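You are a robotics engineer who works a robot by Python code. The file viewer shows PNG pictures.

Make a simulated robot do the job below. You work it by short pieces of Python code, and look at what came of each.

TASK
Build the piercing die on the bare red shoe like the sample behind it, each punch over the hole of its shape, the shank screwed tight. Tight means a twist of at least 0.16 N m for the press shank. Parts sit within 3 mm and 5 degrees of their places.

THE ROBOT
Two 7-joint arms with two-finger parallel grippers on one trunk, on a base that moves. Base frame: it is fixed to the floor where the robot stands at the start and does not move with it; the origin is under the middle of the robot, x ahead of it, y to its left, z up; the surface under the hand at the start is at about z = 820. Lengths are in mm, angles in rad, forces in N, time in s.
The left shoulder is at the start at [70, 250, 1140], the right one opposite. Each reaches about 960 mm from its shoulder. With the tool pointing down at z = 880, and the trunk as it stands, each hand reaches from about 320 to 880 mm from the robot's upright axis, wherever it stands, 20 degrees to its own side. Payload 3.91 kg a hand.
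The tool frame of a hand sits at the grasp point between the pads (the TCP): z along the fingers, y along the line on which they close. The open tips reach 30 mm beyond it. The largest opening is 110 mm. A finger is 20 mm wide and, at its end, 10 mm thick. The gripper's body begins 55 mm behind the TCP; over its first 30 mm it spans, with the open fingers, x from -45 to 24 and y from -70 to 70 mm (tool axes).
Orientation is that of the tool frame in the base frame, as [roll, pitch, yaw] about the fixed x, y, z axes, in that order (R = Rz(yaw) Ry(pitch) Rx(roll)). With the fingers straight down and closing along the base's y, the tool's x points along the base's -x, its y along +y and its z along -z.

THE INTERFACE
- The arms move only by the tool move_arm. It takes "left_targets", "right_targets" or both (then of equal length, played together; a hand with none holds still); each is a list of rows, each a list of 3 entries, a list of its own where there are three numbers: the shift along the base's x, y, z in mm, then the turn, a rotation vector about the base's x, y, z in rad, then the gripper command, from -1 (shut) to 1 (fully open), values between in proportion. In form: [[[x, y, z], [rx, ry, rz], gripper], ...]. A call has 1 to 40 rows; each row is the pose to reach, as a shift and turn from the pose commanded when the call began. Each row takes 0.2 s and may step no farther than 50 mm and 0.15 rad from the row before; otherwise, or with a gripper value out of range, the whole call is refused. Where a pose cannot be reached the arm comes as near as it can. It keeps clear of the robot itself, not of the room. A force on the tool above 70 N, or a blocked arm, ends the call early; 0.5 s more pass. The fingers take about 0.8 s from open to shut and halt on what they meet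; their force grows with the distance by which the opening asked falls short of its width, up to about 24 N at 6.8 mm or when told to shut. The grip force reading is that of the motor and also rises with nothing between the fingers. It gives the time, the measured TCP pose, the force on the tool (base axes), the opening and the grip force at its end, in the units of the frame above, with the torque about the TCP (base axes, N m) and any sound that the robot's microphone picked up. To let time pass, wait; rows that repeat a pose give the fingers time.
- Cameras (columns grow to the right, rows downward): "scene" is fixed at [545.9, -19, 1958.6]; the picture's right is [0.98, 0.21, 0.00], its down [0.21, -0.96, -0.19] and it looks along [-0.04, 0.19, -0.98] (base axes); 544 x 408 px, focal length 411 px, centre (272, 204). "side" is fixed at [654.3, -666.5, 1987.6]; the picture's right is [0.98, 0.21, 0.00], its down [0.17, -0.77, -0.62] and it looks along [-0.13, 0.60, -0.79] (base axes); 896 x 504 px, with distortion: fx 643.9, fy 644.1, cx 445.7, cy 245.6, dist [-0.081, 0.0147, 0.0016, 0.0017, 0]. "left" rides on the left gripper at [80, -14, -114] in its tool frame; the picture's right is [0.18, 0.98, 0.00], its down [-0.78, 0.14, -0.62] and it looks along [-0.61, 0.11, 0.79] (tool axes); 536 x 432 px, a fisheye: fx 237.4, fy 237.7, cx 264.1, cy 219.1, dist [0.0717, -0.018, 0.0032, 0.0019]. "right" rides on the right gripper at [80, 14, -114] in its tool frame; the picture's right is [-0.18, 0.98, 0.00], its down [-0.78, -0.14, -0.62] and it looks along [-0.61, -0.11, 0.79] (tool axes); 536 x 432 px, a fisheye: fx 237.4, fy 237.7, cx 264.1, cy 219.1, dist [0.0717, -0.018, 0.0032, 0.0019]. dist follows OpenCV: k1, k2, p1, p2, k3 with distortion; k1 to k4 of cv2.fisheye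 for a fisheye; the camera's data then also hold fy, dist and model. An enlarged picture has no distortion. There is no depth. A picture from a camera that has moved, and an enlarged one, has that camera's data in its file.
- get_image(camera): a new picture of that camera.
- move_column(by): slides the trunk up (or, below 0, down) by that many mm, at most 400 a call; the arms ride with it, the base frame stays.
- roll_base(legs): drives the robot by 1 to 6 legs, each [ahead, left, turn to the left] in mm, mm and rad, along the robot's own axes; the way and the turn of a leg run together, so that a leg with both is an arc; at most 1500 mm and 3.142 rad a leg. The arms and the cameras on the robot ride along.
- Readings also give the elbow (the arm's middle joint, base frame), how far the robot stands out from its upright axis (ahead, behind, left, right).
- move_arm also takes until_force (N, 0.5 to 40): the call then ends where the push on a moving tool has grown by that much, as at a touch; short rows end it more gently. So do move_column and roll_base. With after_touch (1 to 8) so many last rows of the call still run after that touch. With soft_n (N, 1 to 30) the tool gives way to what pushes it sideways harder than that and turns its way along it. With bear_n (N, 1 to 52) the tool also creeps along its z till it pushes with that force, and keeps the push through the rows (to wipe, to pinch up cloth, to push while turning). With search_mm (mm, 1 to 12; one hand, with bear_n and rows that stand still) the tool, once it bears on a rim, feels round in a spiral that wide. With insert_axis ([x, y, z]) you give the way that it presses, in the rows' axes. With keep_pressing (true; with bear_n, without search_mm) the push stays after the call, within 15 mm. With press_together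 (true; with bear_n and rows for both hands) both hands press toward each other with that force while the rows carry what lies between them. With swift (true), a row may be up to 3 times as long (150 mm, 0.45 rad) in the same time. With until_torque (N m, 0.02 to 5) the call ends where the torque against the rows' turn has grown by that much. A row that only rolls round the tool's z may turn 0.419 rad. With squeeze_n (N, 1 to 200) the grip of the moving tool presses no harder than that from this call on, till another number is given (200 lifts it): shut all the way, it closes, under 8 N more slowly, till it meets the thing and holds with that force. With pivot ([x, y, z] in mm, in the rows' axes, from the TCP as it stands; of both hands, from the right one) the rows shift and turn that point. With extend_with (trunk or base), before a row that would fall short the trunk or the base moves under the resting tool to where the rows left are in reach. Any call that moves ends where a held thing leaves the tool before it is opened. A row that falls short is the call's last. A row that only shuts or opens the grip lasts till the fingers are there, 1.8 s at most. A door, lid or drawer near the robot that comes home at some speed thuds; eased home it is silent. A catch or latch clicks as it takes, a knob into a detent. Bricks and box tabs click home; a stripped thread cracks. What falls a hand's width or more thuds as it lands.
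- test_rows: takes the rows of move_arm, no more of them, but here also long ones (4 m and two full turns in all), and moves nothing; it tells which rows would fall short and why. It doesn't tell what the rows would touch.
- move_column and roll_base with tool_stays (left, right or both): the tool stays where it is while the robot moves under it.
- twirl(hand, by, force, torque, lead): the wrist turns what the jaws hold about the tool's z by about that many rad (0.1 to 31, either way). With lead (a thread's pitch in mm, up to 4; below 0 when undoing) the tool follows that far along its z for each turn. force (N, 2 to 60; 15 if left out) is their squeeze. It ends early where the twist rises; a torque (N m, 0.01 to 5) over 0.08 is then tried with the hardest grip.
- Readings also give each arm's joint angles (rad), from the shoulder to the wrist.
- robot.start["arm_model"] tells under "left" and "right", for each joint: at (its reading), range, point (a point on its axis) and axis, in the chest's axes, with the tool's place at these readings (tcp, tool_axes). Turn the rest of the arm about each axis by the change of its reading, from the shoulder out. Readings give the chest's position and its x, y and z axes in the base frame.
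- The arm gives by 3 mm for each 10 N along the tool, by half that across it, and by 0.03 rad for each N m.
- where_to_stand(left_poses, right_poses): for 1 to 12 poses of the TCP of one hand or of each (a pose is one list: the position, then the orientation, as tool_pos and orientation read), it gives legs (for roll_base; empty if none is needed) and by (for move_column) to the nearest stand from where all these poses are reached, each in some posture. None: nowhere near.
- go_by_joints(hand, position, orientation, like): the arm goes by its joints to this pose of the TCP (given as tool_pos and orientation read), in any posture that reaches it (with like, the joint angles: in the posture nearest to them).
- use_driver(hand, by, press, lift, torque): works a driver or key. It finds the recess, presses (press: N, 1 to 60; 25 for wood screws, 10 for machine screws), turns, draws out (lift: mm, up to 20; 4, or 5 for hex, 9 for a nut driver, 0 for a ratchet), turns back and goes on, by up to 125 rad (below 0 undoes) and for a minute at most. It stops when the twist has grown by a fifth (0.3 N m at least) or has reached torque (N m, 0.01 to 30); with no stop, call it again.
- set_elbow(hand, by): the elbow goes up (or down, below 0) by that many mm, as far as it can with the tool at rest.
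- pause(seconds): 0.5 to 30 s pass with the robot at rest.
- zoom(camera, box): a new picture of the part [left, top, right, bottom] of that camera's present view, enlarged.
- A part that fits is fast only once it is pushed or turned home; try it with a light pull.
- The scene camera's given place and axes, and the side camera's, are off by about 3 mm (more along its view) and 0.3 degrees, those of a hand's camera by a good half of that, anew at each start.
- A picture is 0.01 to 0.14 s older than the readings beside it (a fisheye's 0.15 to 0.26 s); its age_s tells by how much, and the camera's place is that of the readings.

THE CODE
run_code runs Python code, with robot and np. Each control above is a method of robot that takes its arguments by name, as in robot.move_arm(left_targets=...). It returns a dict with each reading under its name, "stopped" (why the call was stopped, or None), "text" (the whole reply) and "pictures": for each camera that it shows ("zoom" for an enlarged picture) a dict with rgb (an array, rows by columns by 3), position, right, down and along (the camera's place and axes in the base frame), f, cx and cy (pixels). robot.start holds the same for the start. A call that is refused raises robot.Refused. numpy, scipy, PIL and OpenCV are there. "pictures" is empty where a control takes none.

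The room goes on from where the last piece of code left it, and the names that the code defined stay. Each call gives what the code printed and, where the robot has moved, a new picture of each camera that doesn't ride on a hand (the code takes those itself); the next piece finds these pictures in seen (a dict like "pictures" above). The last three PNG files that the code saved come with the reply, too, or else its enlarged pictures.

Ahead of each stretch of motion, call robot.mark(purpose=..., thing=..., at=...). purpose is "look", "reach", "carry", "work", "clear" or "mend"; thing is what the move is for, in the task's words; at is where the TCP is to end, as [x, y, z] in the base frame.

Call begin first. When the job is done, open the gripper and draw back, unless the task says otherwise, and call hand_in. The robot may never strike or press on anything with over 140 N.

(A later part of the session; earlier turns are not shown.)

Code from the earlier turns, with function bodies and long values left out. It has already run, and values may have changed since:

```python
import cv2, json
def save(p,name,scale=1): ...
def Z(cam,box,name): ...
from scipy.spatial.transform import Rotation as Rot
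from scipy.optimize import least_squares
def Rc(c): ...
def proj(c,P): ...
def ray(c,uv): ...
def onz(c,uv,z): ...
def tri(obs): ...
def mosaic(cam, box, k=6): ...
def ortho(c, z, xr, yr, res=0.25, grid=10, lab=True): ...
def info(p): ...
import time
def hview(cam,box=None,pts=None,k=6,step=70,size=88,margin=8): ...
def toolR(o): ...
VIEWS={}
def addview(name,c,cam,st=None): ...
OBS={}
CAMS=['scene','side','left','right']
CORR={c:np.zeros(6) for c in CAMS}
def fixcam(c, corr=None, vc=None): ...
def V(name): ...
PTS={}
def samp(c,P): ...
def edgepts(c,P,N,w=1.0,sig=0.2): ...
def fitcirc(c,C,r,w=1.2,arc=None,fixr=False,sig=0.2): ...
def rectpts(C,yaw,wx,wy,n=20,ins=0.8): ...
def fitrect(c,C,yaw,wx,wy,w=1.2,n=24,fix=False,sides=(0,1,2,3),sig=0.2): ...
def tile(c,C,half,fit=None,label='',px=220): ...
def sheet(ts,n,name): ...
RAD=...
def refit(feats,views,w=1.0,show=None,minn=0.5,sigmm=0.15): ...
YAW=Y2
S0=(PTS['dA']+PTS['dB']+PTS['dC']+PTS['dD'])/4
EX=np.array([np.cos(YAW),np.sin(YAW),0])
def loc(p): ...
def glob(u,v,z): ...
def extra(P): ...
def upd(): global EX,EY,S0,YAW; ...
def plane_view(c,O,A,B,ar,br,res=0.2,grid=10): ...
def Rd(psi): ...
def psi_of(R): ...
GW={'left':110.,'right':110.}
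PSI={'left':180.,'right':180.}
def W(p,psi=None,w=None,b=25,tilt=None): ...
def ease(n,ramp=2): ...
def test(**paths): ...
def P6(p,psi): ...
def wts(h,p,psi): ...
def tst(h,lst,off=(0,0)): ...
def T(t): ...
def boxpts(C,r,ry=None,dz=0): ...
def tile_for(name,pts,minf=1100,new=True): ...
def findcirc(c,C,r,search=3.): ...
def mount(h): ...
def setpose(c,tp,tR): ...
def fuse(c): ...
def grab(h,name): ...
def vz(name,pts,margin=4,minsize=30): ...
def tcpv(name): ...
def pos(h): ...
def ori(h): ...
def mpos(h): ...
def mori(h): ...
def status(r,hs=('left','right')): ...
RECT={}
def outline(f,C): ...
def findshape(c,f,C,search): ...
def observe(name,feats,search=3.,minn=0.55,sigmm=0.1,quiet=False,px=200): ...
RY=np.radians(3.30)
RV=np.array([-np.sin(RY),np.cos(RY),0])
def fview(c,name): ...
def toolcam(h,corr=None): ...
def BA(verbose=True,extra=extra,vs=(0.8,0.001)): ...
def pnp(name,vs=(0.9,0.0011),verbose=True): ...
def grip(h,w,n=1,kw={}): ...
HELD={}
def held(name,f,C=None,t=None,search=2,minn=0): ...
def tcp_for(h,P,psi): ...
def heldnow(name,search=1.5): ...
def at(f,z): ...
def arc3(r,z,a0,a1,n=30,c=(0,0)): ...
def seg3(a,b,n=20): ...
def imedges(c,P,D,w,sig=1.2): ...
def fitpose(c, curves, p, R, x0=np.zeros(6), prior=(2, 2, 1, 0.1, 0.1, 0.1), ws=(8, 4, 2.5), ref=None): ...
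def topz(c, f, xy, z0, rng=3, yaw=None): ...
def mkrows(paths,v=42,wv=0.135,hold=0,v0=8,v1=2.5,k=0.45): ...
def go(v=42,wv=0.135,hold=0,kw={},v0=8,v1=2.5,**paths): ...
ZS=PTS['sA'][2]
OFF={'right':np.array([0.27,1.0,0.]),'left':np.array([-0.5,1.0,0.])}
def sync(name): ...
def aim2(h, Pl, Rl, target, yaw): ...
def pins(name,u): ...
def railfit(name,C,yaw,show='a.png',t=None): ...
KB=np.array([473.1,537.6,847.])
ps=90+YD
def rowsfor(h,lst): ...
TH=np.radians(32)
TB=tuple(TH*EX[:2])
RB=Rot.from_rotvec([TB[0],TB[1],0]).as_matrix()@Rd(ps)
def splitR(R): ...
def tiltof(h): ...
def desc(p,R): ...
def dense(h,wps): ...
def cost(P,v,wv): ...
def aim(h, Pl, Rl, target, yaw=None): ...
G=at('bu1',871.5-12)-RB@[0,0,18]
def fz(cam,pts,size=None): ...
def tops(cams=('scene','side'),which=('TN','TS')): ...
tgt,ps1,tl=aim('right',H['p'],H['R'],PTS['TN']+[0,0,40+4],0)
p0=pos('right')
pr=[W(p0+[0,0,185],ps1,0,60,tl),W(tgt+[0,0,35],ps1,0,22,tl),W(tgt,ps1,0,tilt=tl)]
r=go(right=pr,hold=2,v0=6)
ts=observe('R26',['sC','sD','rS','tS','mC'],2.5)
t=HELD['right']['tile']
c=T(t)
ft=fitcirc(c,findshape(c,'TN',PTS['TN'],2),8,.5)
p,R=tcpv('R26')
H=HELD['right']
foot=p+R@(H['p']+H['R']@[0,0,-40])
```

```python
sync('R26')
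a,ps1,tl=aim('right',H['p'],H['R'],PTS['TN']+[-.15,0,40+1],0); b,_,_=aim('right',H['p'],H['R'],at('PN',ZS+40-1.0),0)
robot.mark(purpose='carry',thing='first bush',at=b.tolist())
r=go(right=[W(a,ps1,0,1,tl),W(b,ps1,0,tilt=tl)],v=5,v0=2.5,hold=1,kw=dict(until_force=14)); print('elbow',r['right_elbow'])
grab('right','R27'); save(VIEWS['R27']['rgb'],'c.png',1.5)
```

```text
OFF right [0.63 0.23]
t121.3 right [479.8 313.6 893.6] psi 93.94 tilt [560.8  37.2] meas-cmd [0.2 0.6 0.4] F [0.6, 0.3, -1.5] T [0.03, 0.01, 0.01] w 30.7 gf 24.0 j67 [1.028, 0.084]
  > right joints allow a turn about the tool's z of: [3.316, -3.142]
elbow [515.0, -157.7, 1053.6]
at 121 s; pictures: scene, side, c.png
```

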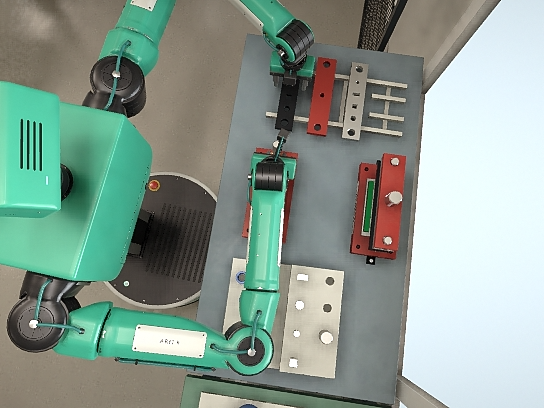

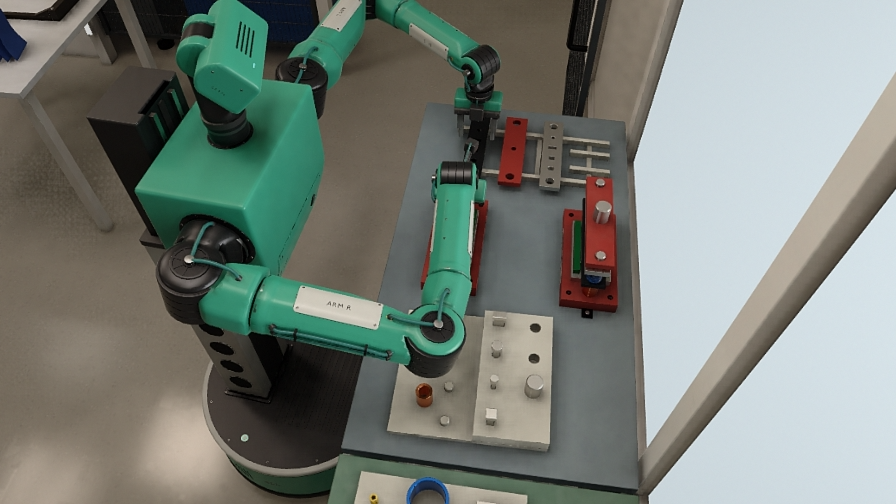

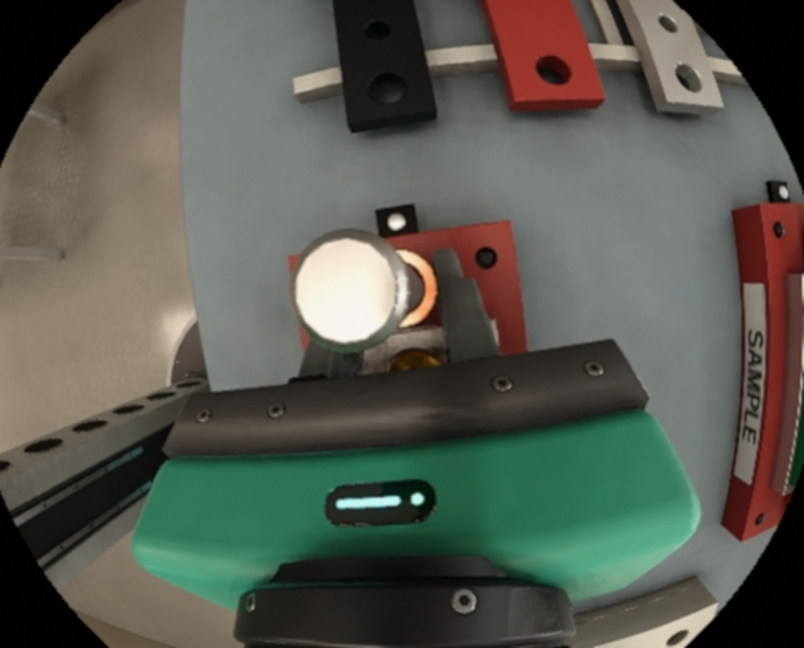

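```python
p0=pos('right')
robot.mark(purpose='clear',thing='first bush',at=(p0+[0,-20,140]).tolist())
r=grip('right',46)
G=at('bu2',871.5-12)-RB@[0,0,18]; G[:2]+=(OFF['right']-[0.5,0.2,0])[:2]
pr=[W(p0+[1,-15,150],ps,46,45,TB),W([497,60,1045],ps,50,70,TB),W(G+[0,0,75],ps,50,30,TB),W(G,ps,50,tilt=TB)]
test(right=pr)
robot.mark(purpose='reach',thing='second bush',at=G.tolist())
r=go(right=pr,v1=4)
r=grip('right',0,2)
grab('right','R28'); save(VIEWS['R28']['rgb'],'c.png',1.5)
ts=observe('R28',['sp1','sp2','pg1','pg2','puS'],2.5); pnp('R28'); ts.append(cv2.resize(held('R28','bu2',at('bu2',871.3)),(200,200))); sheet(ts,6,'a.png')
```

```text
t121.9 right [478.8 312.9 894.2] psi 93.94 tilt [560.8  37.2] meas-cmd [-0.8 -0.1  1. ] F [-0.1, 0.1, 0.0] T [-0.03, -0.04, 0.01] w 45.8 gf 0.2 j67 [1.028, 0.086]
  > right joints allow a turn about the tool's z of: [3.316, -3.142]
22 rows
every row is in reach
t126.4 right [ 503.1 -175.4  874.6] psi 93.91 tilt [561.1  32.5] meas-cmd [-0.3 -1.7 -0.2] F [-0.7, -0.4, 0.2] T [-0.03, -0.03, 0.0] w 49.5 gf 0.1 j67 [1.084, -0.864]
  > right joints allow a turn about the tool's z of: [3.84, -2.094]
t127.4 right [ 503.1 -174.6  875.3] psi 93.75 tilt [560.9  34.5] meas-cmd [-0.3 -0.9  0.5] F [0.4, 0.1, -0.5] T [-0.01, -0.01, -0.03] w 31.7 gf 23.6 j67 [1.086, -0.862]
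  > right joints allow a turn about the tool's z of: [3.84, -2.094]
R28 sp1 D32.00 n0.96 (0.3,0.4); sp2 D31.95 n0.96 (0.3,0.1); pg1 D14.97 n0.97 (0.3,0.1); pg2 D14.98 n0.94 (0.1,-0.0); puS D15.26 n0.89 (1.0,-0.1); 
R28 res {'sp1': 0.17, 'sp2': 0.06, 'pg1': 0.15, 'pg2': 0.25, 'puS': 0.2} vc [-0.27  0.17 -0.5 ] [0.02 0.08 0.69] 
  true [ 502.65 -174.57  874.02] psi 93.77 tilt [559.8  35.1] true-cmd [-0.79 -0.9  -0.74]
held bu2 [ 501.95 -164.07  871.3 ] moved [-0.72  0.12  0.  ] {'r': 15.498, 'n': 1.0} yaw 0.00 in tool [ 7.46 -0.02  7.9 ]
at 127 s; pictures: scene, side, c.png, a.png
```

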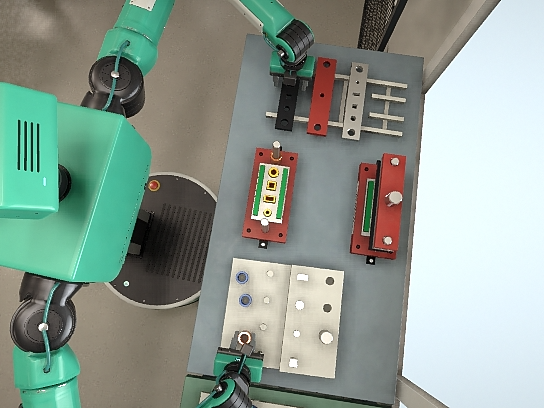

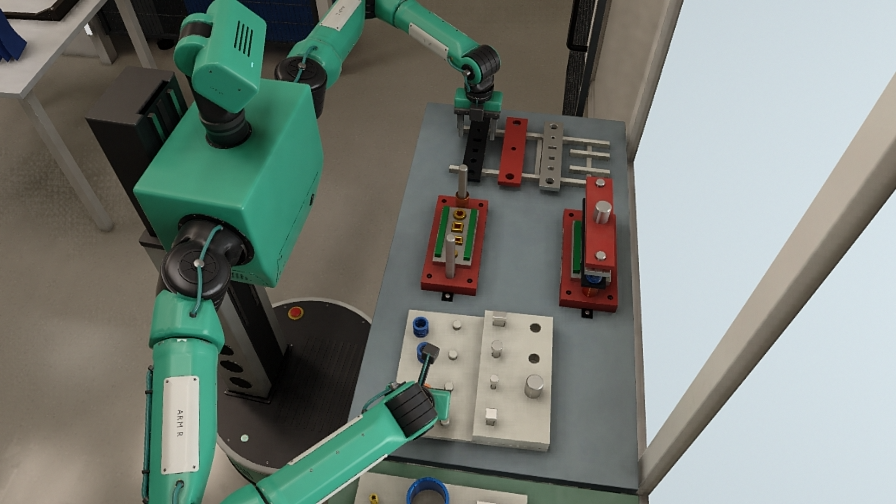

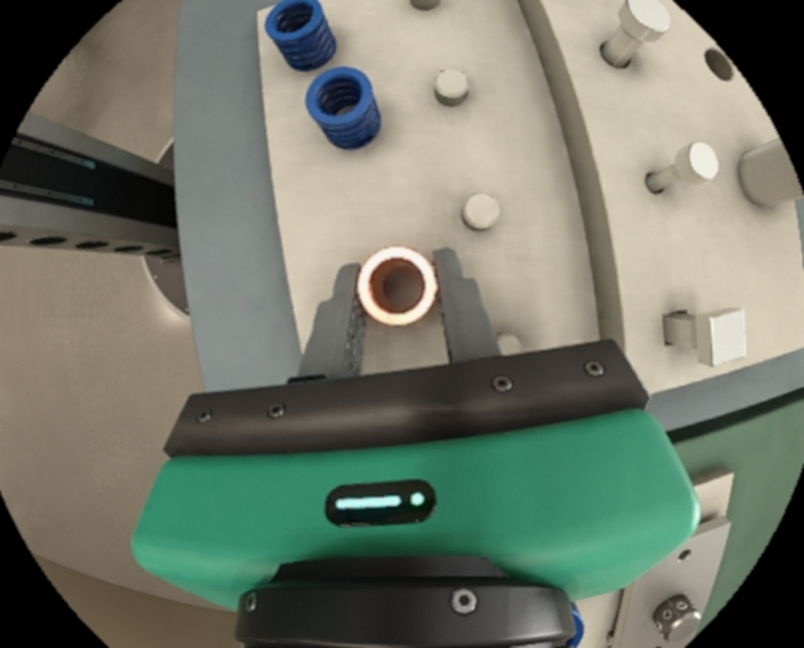

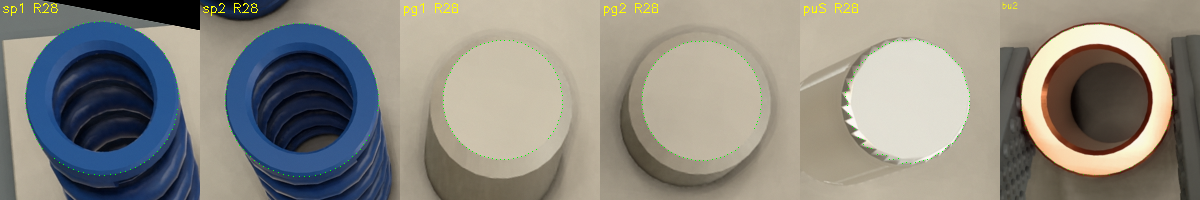

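```python
sync('R28'); H=HELD['right']
tgt,ps1,tl=aim('right',H['p'],H['R'],PTS['TS']+[0,0,40+4],0); tgt[:2]+=(OFF['right']-[0.5,0.1,0])[:2]; p0=pos('right')
pr=[W(p0+[0,0,90],ps1,0,60,tl),W([495,20,1062],ps1,0,60,tl),W(tgt+[0,0,35],ps1,0,22,tl),W(tgt,ps1,0,tilt=tl)]
robot.mark(purpose='carry',thing='second bush',at=tgt.tolist())
r=go(right=pr,hold=2,v0=6); print('elbow',r['right_elbow'])
grab('right','R29'); save(VIEWS['R29']['rgb'],'c.png',1.5)
ts=observe('R29',['sC','sD','mA','mC','TN'],2.5); pnp('R29'); ts.append(cv2.resize(heldnow('R29'),(200,200)))
t=HELD['right']['tile']; c=T(t); ft=fitcirc(c,findshape(c,'TS',PTS['TS'],2),8,.5); ts.append(tile(c,PTS['TS'],15,ft,'TS',200)); sheet(ts,8,'a.png'); save(t,'b.png',1.2)
p,R=tcpv('R29'); H=HELD['right']; foot=p+R@(H['p']+H['R']@[0,0,-40]); print('pillar seen',ft['C']-PTS['TS'],ft['r'],ft['n'],'foot - pillar',foot-ft['C'])
```

```text
OFF right [-0.16 -0.67]
t131.1 right [ 493.2  112.7 1026.6] psi 93.82 tilt [557.9  35.9] meas-cmd [0.7 1.1 0.6] F [-0.7, -0.3, -0.9] T [0.0, -0.02, -0.03] w 31.7 gf 24.6 j67 [1.215, -0.045]
  > right joints allow a turn about the tool's z of: [2.967, -2.967]
elbow [482.9, -354.7, 1113.0]
R29 sC D11.92 n0.96 (-0.3,0.1); sD D11.92 n0.96 (-0.2,0.0); mA D11.96 n0.93 (0.4,-0.1); mC D12.04 n0.88 (0.1,0.2); TN none; 
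R29 res {'sC': 0.06, 'sD': 0.09, 'mA': 0.08, 'mC': 0.03} vc [ 0.16  0.19 -0.5 ] [ 0.23  0.16 -0.43] 
  true [ 492.91  112.44 1026.03] psi 93.83 tilt [557.9  36.2] true-cmd [0.36 0.79 0.01]
held bu2 [ 492.16  122.96 1023.29] moved [-0.04  0.03  0.  ] {'r': 15.48, 'n': 0.989} yaw 0.00 in tool [ 7.49 -0.05  7.92]
  slip in tool [ 0.02 -0.04  0.02]
pillar seen [-0.15  0.24  0.  ] 7.793590963274098 0.8888888888888888 foot - pillar [-0.21 -0.19  3.99]
at 131 s; pictures: scene, side, c.png, a.png, b.png
```

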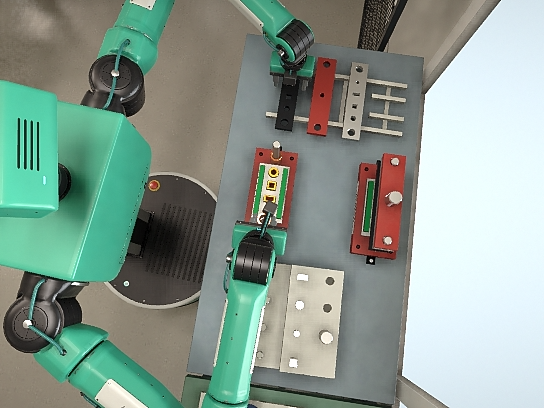

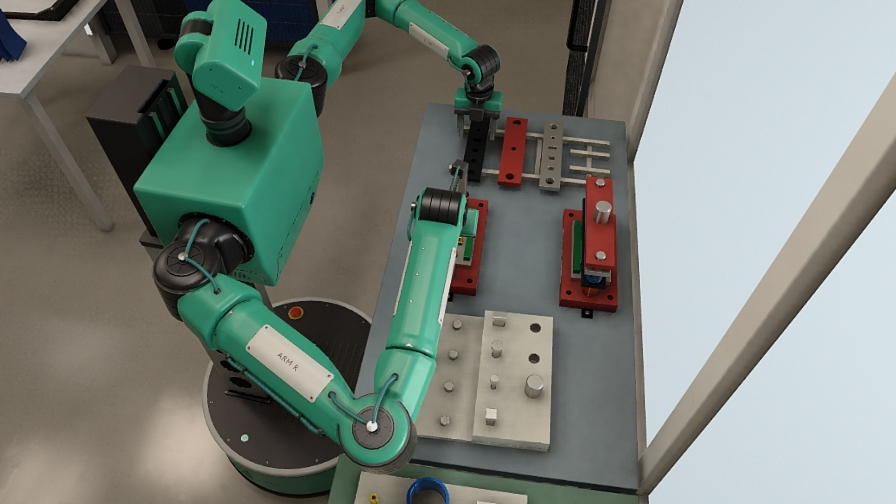

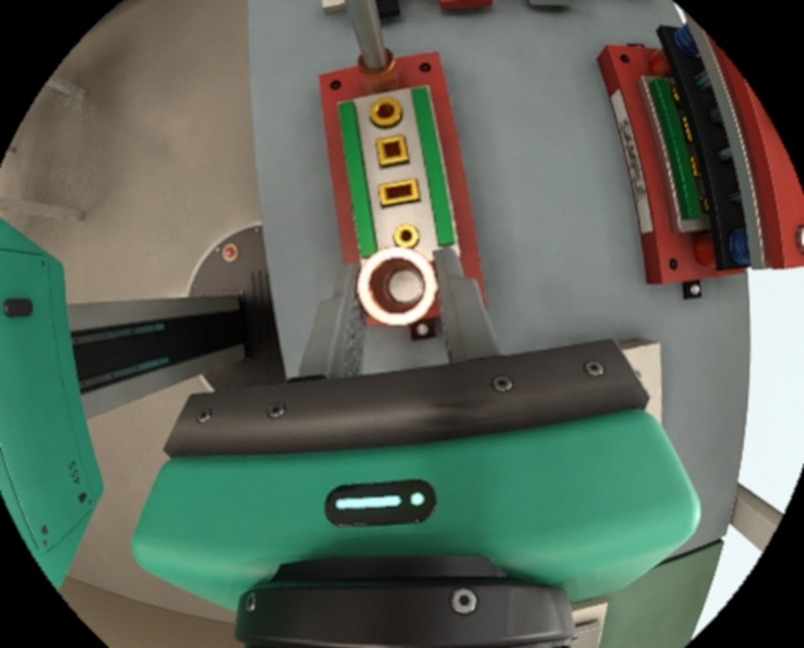

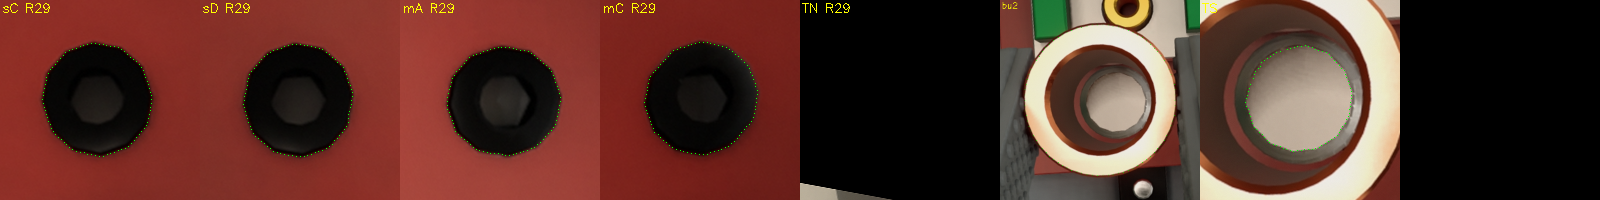

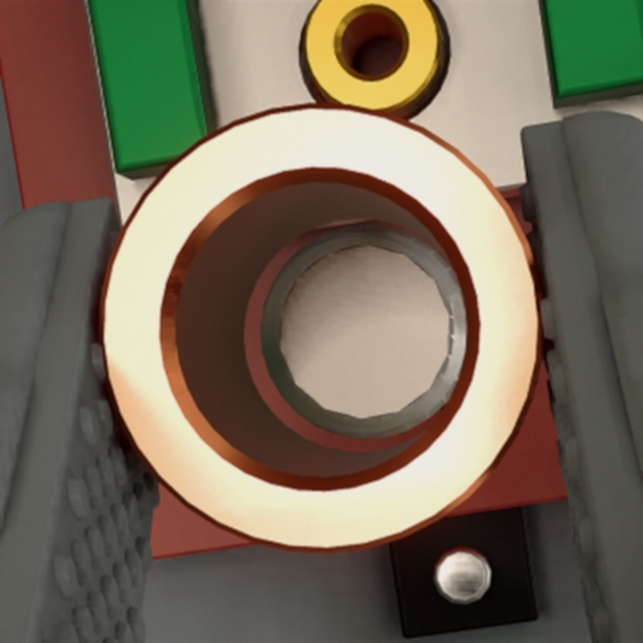

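```python
sync('R29')
a,ps1,tl=aim('right',H['p'],H['R'],PTS['TS']+[0,0.2,40+1],0); b,_,_=aim('right',H['p'],H['R'],at('PS',ZS+40-2.0),0)
robot.mark(purpose='carry',thing='second bush',at=b.tolist())
r=go(right=[W(a,ps1,0,1,tl),W(b,ps1,0,tilt=tl)],v=5,v0=2.5,hold=1,kw=dict(until_force=14))
grab('left','L10')
ts=observe('L10',['rN','rM','tN','tQ','tB'],3); pnp('L10')
RAD.update(kN=11.35,ks=5.35,kB=8.35); RECT.update(kR=[RY,22.6,10.6],kQ=[RY,14.6,14.6])
for f,v_ in dict(kN=100,ks=57,kR=19,kQ=-19,kB=-57).items(): PTS[f]=KB+v_*RV
ts+=observe('L10',['kN','ks','kR','kQ','kB'],2.5)
for f in('kN','ks','kR','kQ','kB'): OBS.pop(('L10',f),None)
sheet([np.clip(255*(x/255.)**.55,0,255) for x in ts],5,'a.png')
```

```text
OFF right [0.2  0.13]
t137.1 right [492.8 112.7 891.4] psi 93.88 tilt [562.8  36.8] meas-cmd [-0.3  0.4  0.9] F [0.6, 1.4, 1.0] T [0.03, 0.01, -0.02] w 31.7 gf 23.9 j67 [1.065, -0.101]
  > right joints allow a turn about the tool's z of: [3.142, -2.967]
L10 rN D22.47 n0.72 (-0.5,-1.9); rM D12.52 n0.99 (-0.9,-0.4); tN D22.75 n0.78 (-0.5,0.0); tQ 14.40x14.59 y2.95 n0.73 (-1.7,-0.1); tB D16.67 n0.78 (-1.1,-0.4); 
L10 res {'rN': 1.54, 'rM': 0.03, 'tN': 0.84, 'tQ': 0.37, 'tB': 0.18} vc [0.67 0.69 0.4 ] [-0.4  -0.07 -0.57] 
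  true [472.63 539.73 907.74] psi 93.41 tilt [2.1 2.1] true-cmd [-0.47  2.13  0.74]
L10 kN D22.94 n0.96 (0.0,0.9); ks D10.51 n0.61 (0.4,1.0); kR 22.76x10.95 y3.05 n0.84 (0.4,0.0); kQ 14.69x13.99 y3.17 n1.00 (0.3,1.0); kB D17.36 n0.78 (-0.1,-0.1);
at 137 s; pictures: scene, side, a.png
```

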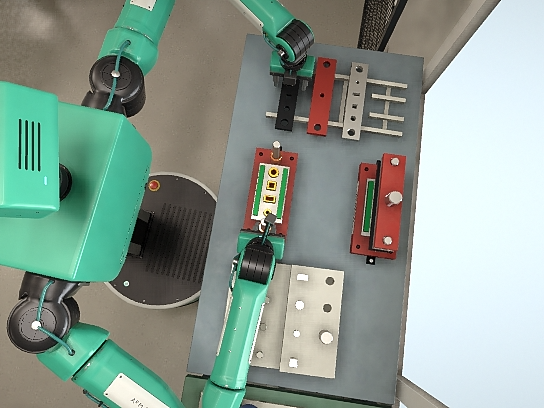

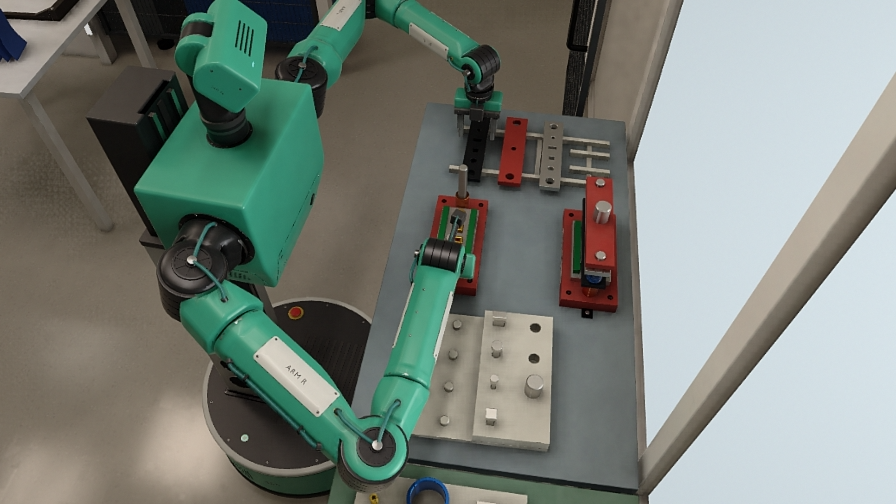

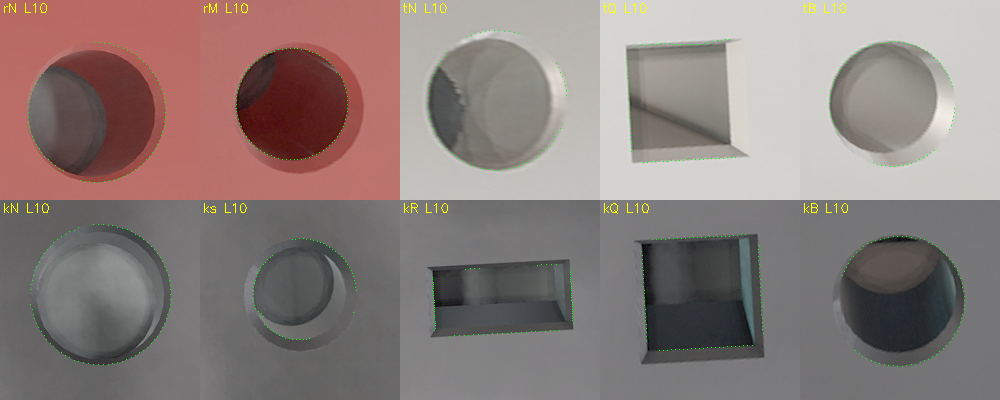

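```python
PTS['rN']=tri([(V(v),OBS[v,'rN'][0]) for v in('L0','L10')])[0]; print(PTS['rN'])
OBS.pop(('L9','x'),None)
t0=time.time(); BA(verbose=False); print(time.time()-t0,{c:np.round(CORR[c][:3],2).tolist() for c in CAMS})
ZP=S0[2]; ZS=np.mean([PTS[k][2] for k in('sA','sB','sC','sD')]); YD=np.degrees(YAW); print(ZP,ZS)
for k in('tS','tN','tB','tQ','rS','rM','rN','sp1','sp2','PN','PS','hB','hS'): print(k,PTS[k],loc(PTS[k]))
print(desc(*tcpv('L10')),desc(*tcpv('R29')))
ts=observe('L10',['kN','kB'],2.5)
for f in('kN','kB'): OBS.pop(('L10',f),None)
for v in('L0','SI0'):
    ft=fitrect(V(v),KB,RY,50,240,1.5); print(v,ft['C'],ft['wx'],ft['wy'],np.degrees(ft['yaw']),ft['n'])
```

```text
[563.86 643.51 849.19]
S0 [485.41 222.5  865.8 ] 3.8992613753432153
17.10737895965576 {'scene': [-2.71, -0.48, -5.62], 'side': [-0.67, 0.81, -2.73], 'left': [-1.88, -1.1, 4.63], 'right': [-0.94, 0.4, -0.1]}
865.8011773636252 850.0294148720766
tS [672.59 448.83 849.52] [202.14 213.08 849.52]
tN [661.09 648.64 849.6 ] [204.25 413.2  849.6 ]
tB [670.17 491.79 849.61] [202.64 256.1  849.61]
tQ [668.08 529.65 849.69] [203.13 294.01 849.69]
rS [574.65 443.12 849.58] [104.03 214.04 849.58]
rM [568.94 543.06 848.57] [105.14 314.14 848.57]
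rN [563.19 642.9  849.93] [106.19 414.14 849.93]
sp1 [460.14 -17.15 863.24] [ -41.51 -237.38  863.24]
sp2 [482.29 -72.83 863.37] [ -23.2  -294.44  863.37]
PN [478.6  322.28 849.8 ] [ -0.01 100.01 849.8 ]
PS [492.23 122.72 849.73] [   0.01 -100.01  849.73]
hB [481.55 279.36 865.75] [  0.01  56.99 865.75]
hS [489.3  165.64 865.82] [  0.01 -57.   865.82]
[472.76 538.9  907.19] psi 93.48 tilt [1.9 1.9] [ 492.88  112.23 1026.05] psi 93.84 tilt [557.7  36.2]
L10 kN D22.88 n0.96 (-0.1,0.1); kB D17.38 n0.82 (0.0,-0.5); 
L0 [472.96 537.51 847.  ] 49.89634750502464 239.93961775008884 3.2913605248457904 0.9895833333333334
SI0 [473.03 537.48 847.  ] 49.784281813791274 239.95614337588637 3.28411444238605 0.9479166666666666
at 137 s; pictures: none, as the robot has not moved
```

```python
KB=np.array([473.0,537.5,847.5]); sync('L10')
p0=pos('right')
robot.mark(purpose='clear',thing='second bush',at=(p0+[0,-60,90]).tolist())
r=grip('right',46)
G=at('sp1',863.3-10)-RB@[0,0,18]; G[:2]+=(OFF['right']-[0.3,0,0])[:2]
pr=[W(p0+[1,-30,48],ps,46,25,TB),W(G+[0,0,65],ps,50,25,TB),W(G,ps,50,tilt=TB)]
GL=KB.copy(); GL[2]=835.5-3+30
pl=[W(GL+[0,0,25],453.3,68,8,(0,0)),W(GL,453.3,68)]
test(right=pr,left=pl)
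robot.mark(purpose='reach',thing='black plate (left hand) and first spring (right hand)',at=GL.tolist())
r=go(right=pr,left=pl,v1=4)
r=robot.move_arm(left_targets=[[[0,0,0],[0,0,0],-1]]*2,right_targets=[[[0,0,0],[0,0,0],-1]]*2); GW.update(left=0,right=0); status(r)
grab('left','L11'); grab('right','R30'); save(np.hstack([VIEWS['L11']['rgb'],VIEWS['R30']['rgb']]),'c.png',1.5)
ts=observe('L11',['rN','rM','tN','tB'],2.5); pnp('L11'); 
ts+=observe('R30',['sA','sB','pg1','puR'],2.5); pnp('R30'); ts.append(cv2.resize(held('R30','sp1'),(200,200))); sheet(ts,5,'a.png')
```

```text
OFF left [-1.54  0.94]
t137.7 right [492.8 111.5 889. ] psi 93.88 tilt [560.6  39.4] meas-cmd [-0.3 -0.8 -1.5] F [0.1, 0.5, 0.0] T [0.01, 0.01, -0.01] w 46.4 gf 0.0 j67 [1.065, -0.103]
  > right joints allow a turn about the tool's z of: [3.142, -2.967]
11 rows
every row is in reach
t140.2 right [460.8 -27.9 869.4] psi 93.73 tilt [563.   33.5] meas-cmd [ 0.1 -1.4  0.8] F [0.4, 0.2, -0.9] T [-0.01, 0.03, -0.02] w 50.4 gf 0.0 j67 [1.014, -0.335]
t140.2 left [473.6 537.1 862.2] psi 93.45 tilt [3.8 2.8] meas-cmd [ 0.6 -0.4 -0.3] F [-0.2, 0.1, -0.3] T [0.02, 0.0, 0.02] w 68.1 gf 0.1 j67 [1.379, 2.213]
  > left joints allow a turn about the tool's z of: [5.061, -0.698]
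  > right joints allow a turn about the tool's z of: [3.316, -2.618]
t141.2 left [473.5 536.6 862.1] psi 93.45 tilt [1.7 4.7] meas-cmd [ 0.5 -0.9 -0.4] F [-0.5, -1.5, 0.0] T [-0.12, -0.05, -0.02] w 49.9 gf 23.9 j67 [1.388, 2.211]
t141.2 right [459.7 -27.3 869.3] psi 93.73 tilt [562.8  36.1] meas-cmd [-1.  -0.8  0.7] F [0.0, 0.0, 0.0] T [0.05, 0.0, -0.04] w 30.7 gf 24.5 j67 [1.005, -0.328]
  > left joints allow a turn about the tool's z of: [5.061, -0.698]
  > right joints allow a turn about the tool's z of: [3.316, -2.618]
L11 rN D22.61 n0.72 (0.3,-0.5); rM D12.55 n0.97 (0.5,-1.1); tN D22.77 n0.63 (1.0,-0.6); tB D16.78 n0.71 (0.9,-1.5); 
L11 res {'rN': 0.11, 'rM': 0.09, 'tN': 0.07, 'tB': 0.06} vc [ 0.27  0.68 -0.65] [0.02 0.21 0.36] 
  true [473.29 536.94 862.05] psi 93.45 tilt [0.3 4. ] true-cmd [ 0.29 -0.56 -0.45]
R30 sA D12.01 n0.92 (-0.6,-0.4); sB D12.04 n0.97 (-1.0,-0.4); pg1 none; puR 27.59x15.21 y6.00 n0.93 (-0.9,-0.2); 
R30 res {'sA': 0.06, 'sB': 0.12, 'puR': 0.16} vc [0.72 0.18 0.26] [ 0.29  0.12 -0.25] 
  true [460.34 -26.9  869.53] psi 93.68 tilt [561.8  34.9] true-cmd [-0.34 -0.36  0.96]
held sp1 [459.64 -17.13 863.24] moved [-0.5   0.02  0.  ] {'r': 15.74, 'n': 0.856} yaw 0.00 in tool [ 4.93 -0.08 10.54]
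at 141 s; pictures: scene, side, c.png, a.png
```

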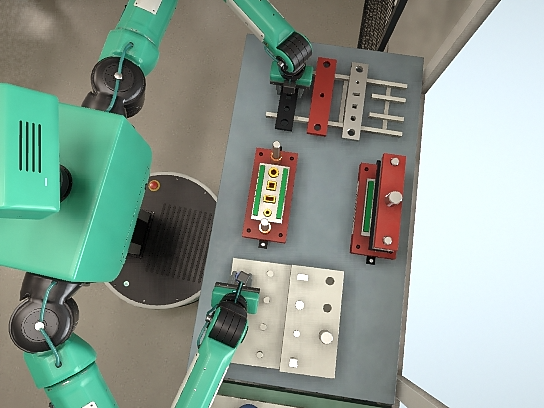

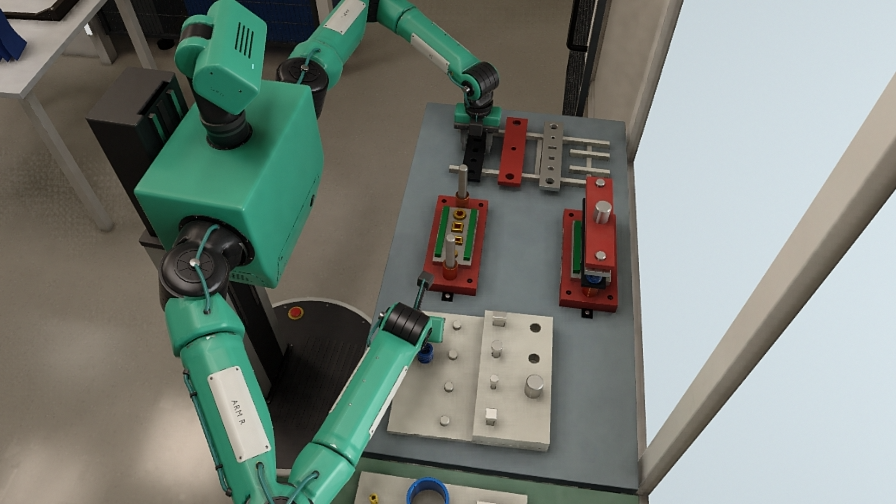

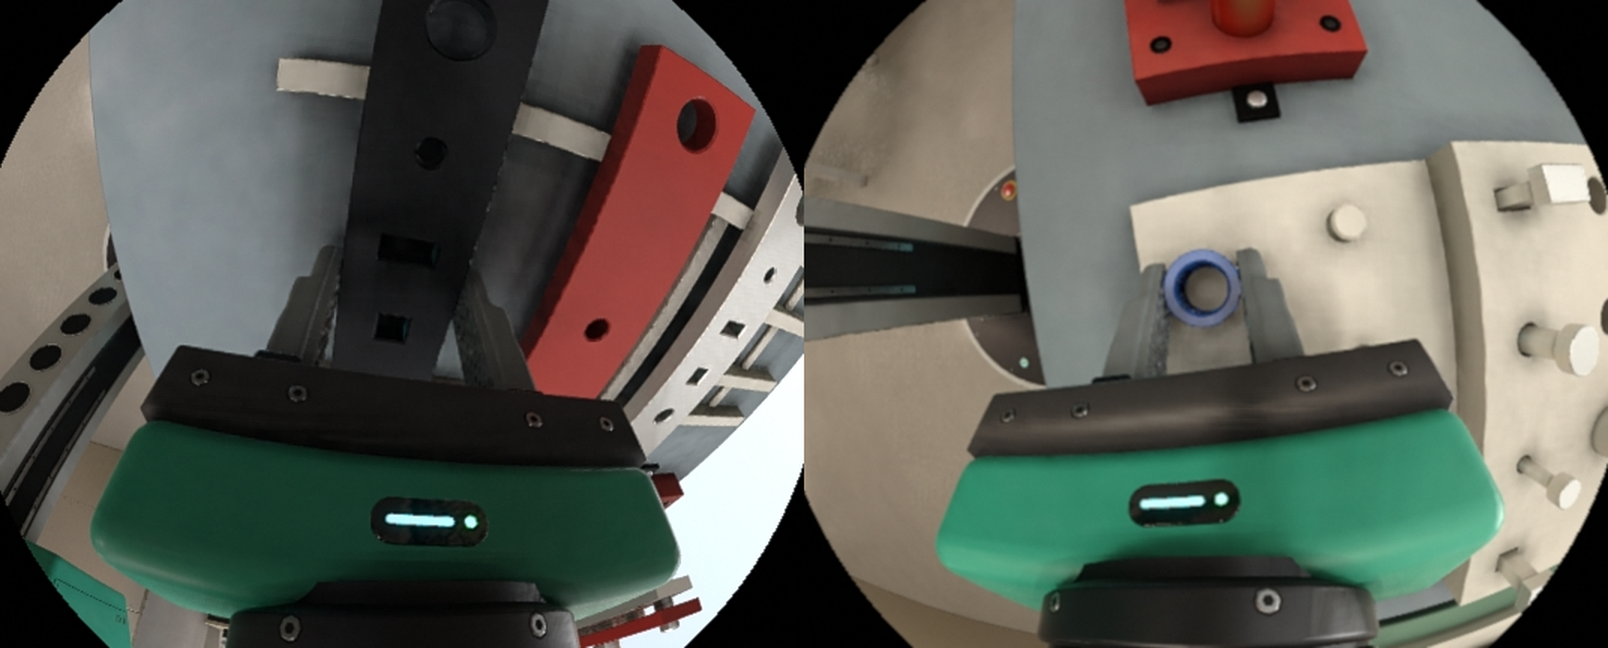

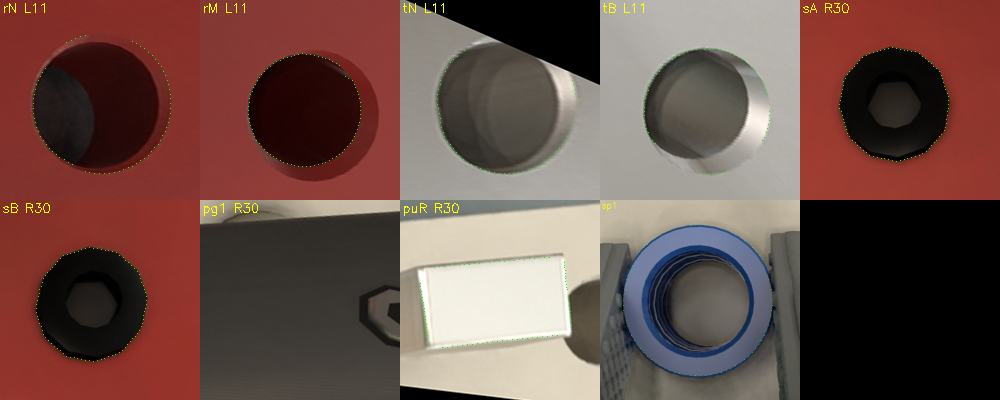

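```python
def fitposeM(items,p,R,x0=np.zeros(6),prior=(2,2,1,.1,.1,.1),ws=(8,4,2.5),gmin=0.04):
    PD=[(np.vstack([a for a,b in cur]),np.vstack([b for a,b in cur]),np.concatenate([[i]*len(a) for i,(a,b) in enumerate(cur)])) for c,cur in items]; x=np.array(x0,float)
    def place(x,P,D): Q=Rot.from_rotvec(x[3:]).as_matrix(); return p+(P@Q.T+x[:3])@R.T,D@Q.T@R.T
    for w in ws:
        E=[imedges(c,*place(x,P,D),w) for (c,_),(P,D,_) in zip(items,PD)]
        def f(x,split=False):
            e=[((proj(c,place(x,P,D)[0])-q)*nv).sum(1) for (c,_),(P,D,_),(q,nv,g) in zip(items,PD,E)]
            if split: return e
            return np.r_[np.concatenate([ee[g>gmin] for ee,(q,nv,g) in zip(e,E)]),x/np.array(prior)*3]
        x=least_squares(f,x,loss='cauchy',f_scale=.7,x_scale=[1,1,1,.02,.02,.02]).x
    ims=[]; s=''
    for e,(c,cur),(P,D,lab),(q,nv,g) in zip(f(x,True),items,PD,E):
        im=np.clip(255*(c['rgb']/255.)**.6,0,255).astype(np.uint8); k=g>gmin
        for u in proj(c,place(x,P,D)[0]): cv2.circle(im,(int(round(u[0])),int(round(u[1]))),1,(0,255,255),-1)
        ims.append(im); s+=str([round(float(np.median(e[k&(lab==i)])),2) if (k&(lab==i)).any() else None for i in range(len(cur))])+' in %.2f; '%np.mean(np.abs(e[k])<1)
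    print('  pose',x[:3],'mrad',x[3:]*1000,s); return x,np.hstack(ims)
def platefit(name,C,Rp,hw=25,prior=(3,3,.02,1e-4,1e-4,.05),sgn=1,ws=(8,4,2.5),rr=11.4):
    # sgn: the end of the plate (its own y) that lies under the camera
    t1=vz(name,[C+Rp@[a*(hw+2),sgn*b,0] for a in(-1,1) for b in(62,106)],margin=2); t2=vz(name,[C+Rp@[a*(hw+3),sgn*b,0] for a in(-1,1) for b in(-32,40)],margin=2)
    c1=[seg3([hw,sgn*64,-.5],[hw,sgn*102,-.5],30),seg3([-hw,sgn*64,-.5],[-hw,sgn*102,-.5],30),arc3(rr,0,0,180,30,(0,sgn*100)),arc3(rr,0,180,360,30,(0,sgn*100))]
    c2=[seg3([hw,sgn*12,-.5],[hw,sgn*40,-.5],20),seg3([-hw,sgn*12,-.5],[-hw,sgn*40,-.5],20),seg3([hw,-sgn*14,-.5],[hw,-sgn*30,-.5],14),seg3([-hw,-sgn*14,-.5],[-hw,-sgn*30,-.5],14)]
    x,im=fitposeM([(T(t1),c1),(T(t2),c2)],C,Rp,prior=prior,ws=ws); save(im,'b.png',1.3)
    p,R=tcpv(name); Cw=C+Rp@x[:3]; Rw=Rp@Rot.from_rotvec(x[3:]).as_matrix()
    HELD['left']=dict(f='plate',p=R.T@(Cw-p),R=R.T@Rw,t1=t1,t2=t2); print('plate',Cw,'yaw %.2f'%psi_of(Rw),'normal',Rw[:,2]*1000,'in tool',HELD['left']['p'],'rel yaw %.2f'%((psi_of(Rw)-psi_of(R)+180)%180-90))
Rp=Rot.from_rotvec([0,0,RY]).as_matrix()
platefit('L11',KB+[.3,0,0],Rp)
```

```text
pose [-0.2   0.22 -0.  ] mrad [ 0.    0.   -0.76] [-0.03, -0.03, 0.01, 0.02] in 0.95; [None, 0.18, 0.33, -0.17] in 1.00; 
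plate [473.08 537.71 847.5 ] yaw 3.26 normal [   0.   -0. 1000.] in tool [ 0.78 -0.1  14.55] rel yaw -0.20
at 141 s; pictures: b.png
```

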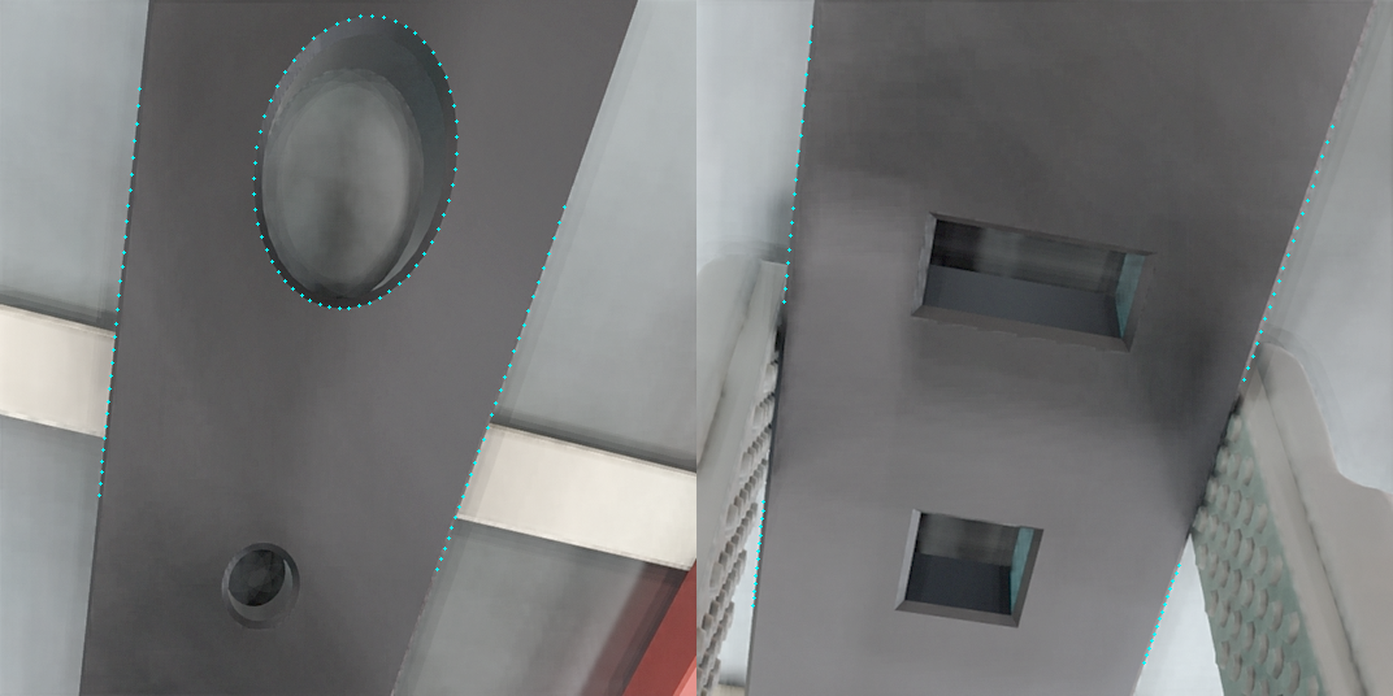

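```python
sync('L11'); H=HELD['left']; PTS['TN']=glob(0.1,100,979.5); PTS['TS']=glob(0.1,-100,979.5)
def aimL(target,yaw,psi_near):
    old=PSI['left']; PSI['left']=psi_near; out=aim('left',HELD['left']['p'],HELD['left']['R'],target,yaw); PSI['left']=old; return out
tgt,psl,tl=aimL(glob(0,0,979.5+12+4.5),YAW+np.pi,274); tgt[:2]+=(OFF['left']-[-1,-.2,0])[:2]; print(tgt,psl,tl); p0=pos('left')
pl=[W(p0+[0,0,50],PSI['left'],0,20),W([478,480,1040],400,0,70),W([484,290,1045],psl,0,30,tl),W(tgt+[0,0,32],psl,0,20,tl),W(tgt,psl,0,tilt=tl)]
test(left=pl)
robot.mark(purpose='carry',thing='black stripper plate',at=tgt.tolist())
rows,_=mkrows(dict(left=pl),hold=2,v0=5); print(len(rows['left_targets']))
if len(rows['left_targets'])<=40: r=go(left=pl,hold=2,v0=5)
grab('left','L12'); save(VIEWS['L12']['rgb'],'c.png',1.5)
```

```text
OFF left [-1.25  0.38]
[ 484.95  223.85 1010.55] 274.09718648117206 (np.float64(-0.0002966704599908812), np.float64(-0.0039931443576463))
32 rows
every row is in reach
34
t148.1 left [ 485.   223.4 1010.9] psi -85.71 tilt [0.8 2.7] meas-cmd [ 0.1 -0.5  0.3] F [0.0, 0.4, -9.6] T [-0.04, -0.04, 0.01] w 49.9 gf 24.0 j67 [1.716, -0.033]
  > left joints allow a turn about the tool's z of: [2.967, -2.967]
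at 148 s; pictures: scene, side, c.png
```

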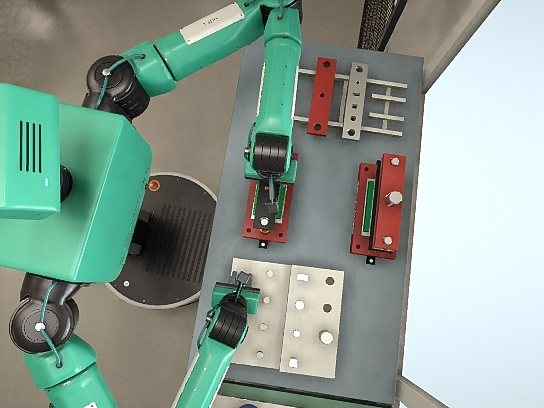

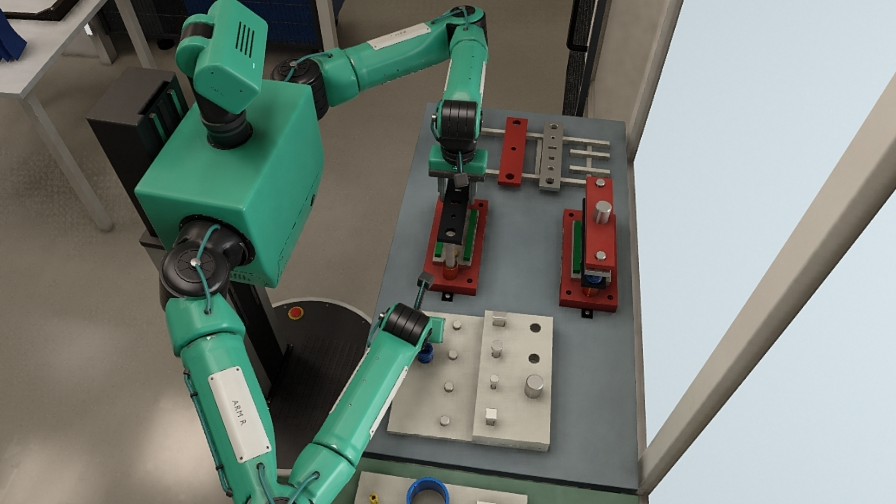

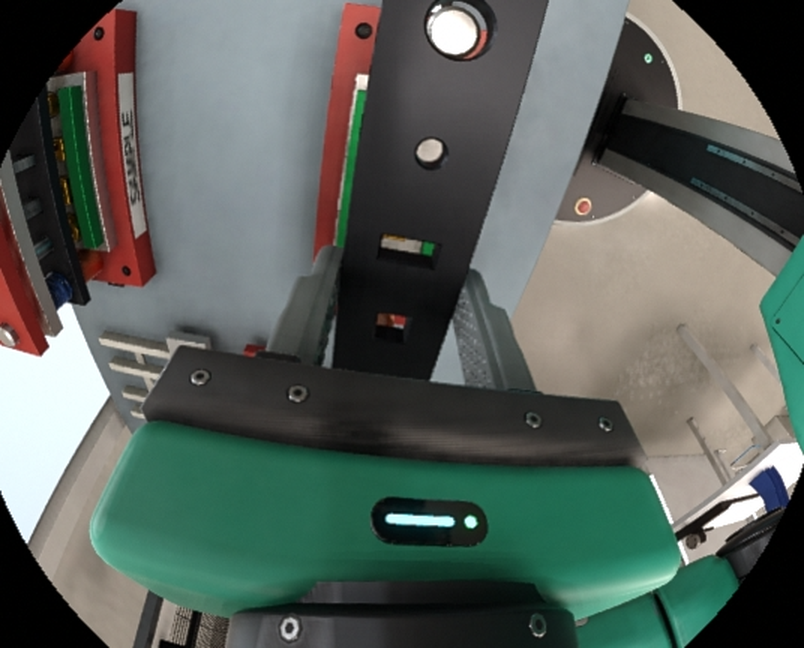

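```python
ts=observe('L12',['sB','mA','mC','mpN','TS'],2.5); pnp('L12'); sheet(ts,5,'a.png')
def platehover(name,th,hw=25,free=True):
    p,R=tcpv(name); H=HELD['left']; sg=1 if (H['R']@[0,1,0])[0]>0 else -1
    platefit(name,p+R@H['p'],R@H['R'],hw=hw,prior=(3,3,1,.03,1e-3,.05) if free else (3,3,.02,1e-4,1e-4,.05),sgn=sg); H=HELD['left']
    for s,f in((sg,'TS'),(-sg,'TN')): print(f,'hole - pillar',loc(p+R@(H['p']+H['R']@[0,100*s,-th]))-loc(PTS[f]))
platehover('L12',12)
```

```text
L12 sB D11.78 n1.00 (0.0,0.4); mA D11.77 n0.96 (0.1,0.6); mC D12.07 n0.94 (-0.0,0.7); mpN D15.92 n0.57 (-0.2,0.7); TS D15.76 n1.00 (-0.1,0.5); 
L12 res {'sB': 0.07, 'mA': 0.02, 'mC': 0.08, 'mpN': 0.08, 'TS': 0.09} vc [ 0.13 -0.5  -0.03] [ 0.45  0.29 -0.68] 
  true [ 485.26  223.57 1010.94] psi -85.70 tilt [2.5 4. ] true-cmd [ 0.31 -0.28  0.38]
  pose [ 0.03 -0.02  0.03] mrad [ 0.45 -0.    0.52] [-0.02, 0.0, -0.01, -0.02] in 1.00; [0.24, 0.06, 0.25, -0.1] in 1.00; 
plate [485.33 222.86 996.41] yaw -175.86 normal [  7.97  -2.31 999.97] in tool [ 0.76 -0.07 14.52] rel yaw -0.17
TS hole - pillar [0.15 0.39 4.63]
TN hole - pillar [-0.67  0.39  5.2 ]
at 148 s; pictures: a.png, b.png
```

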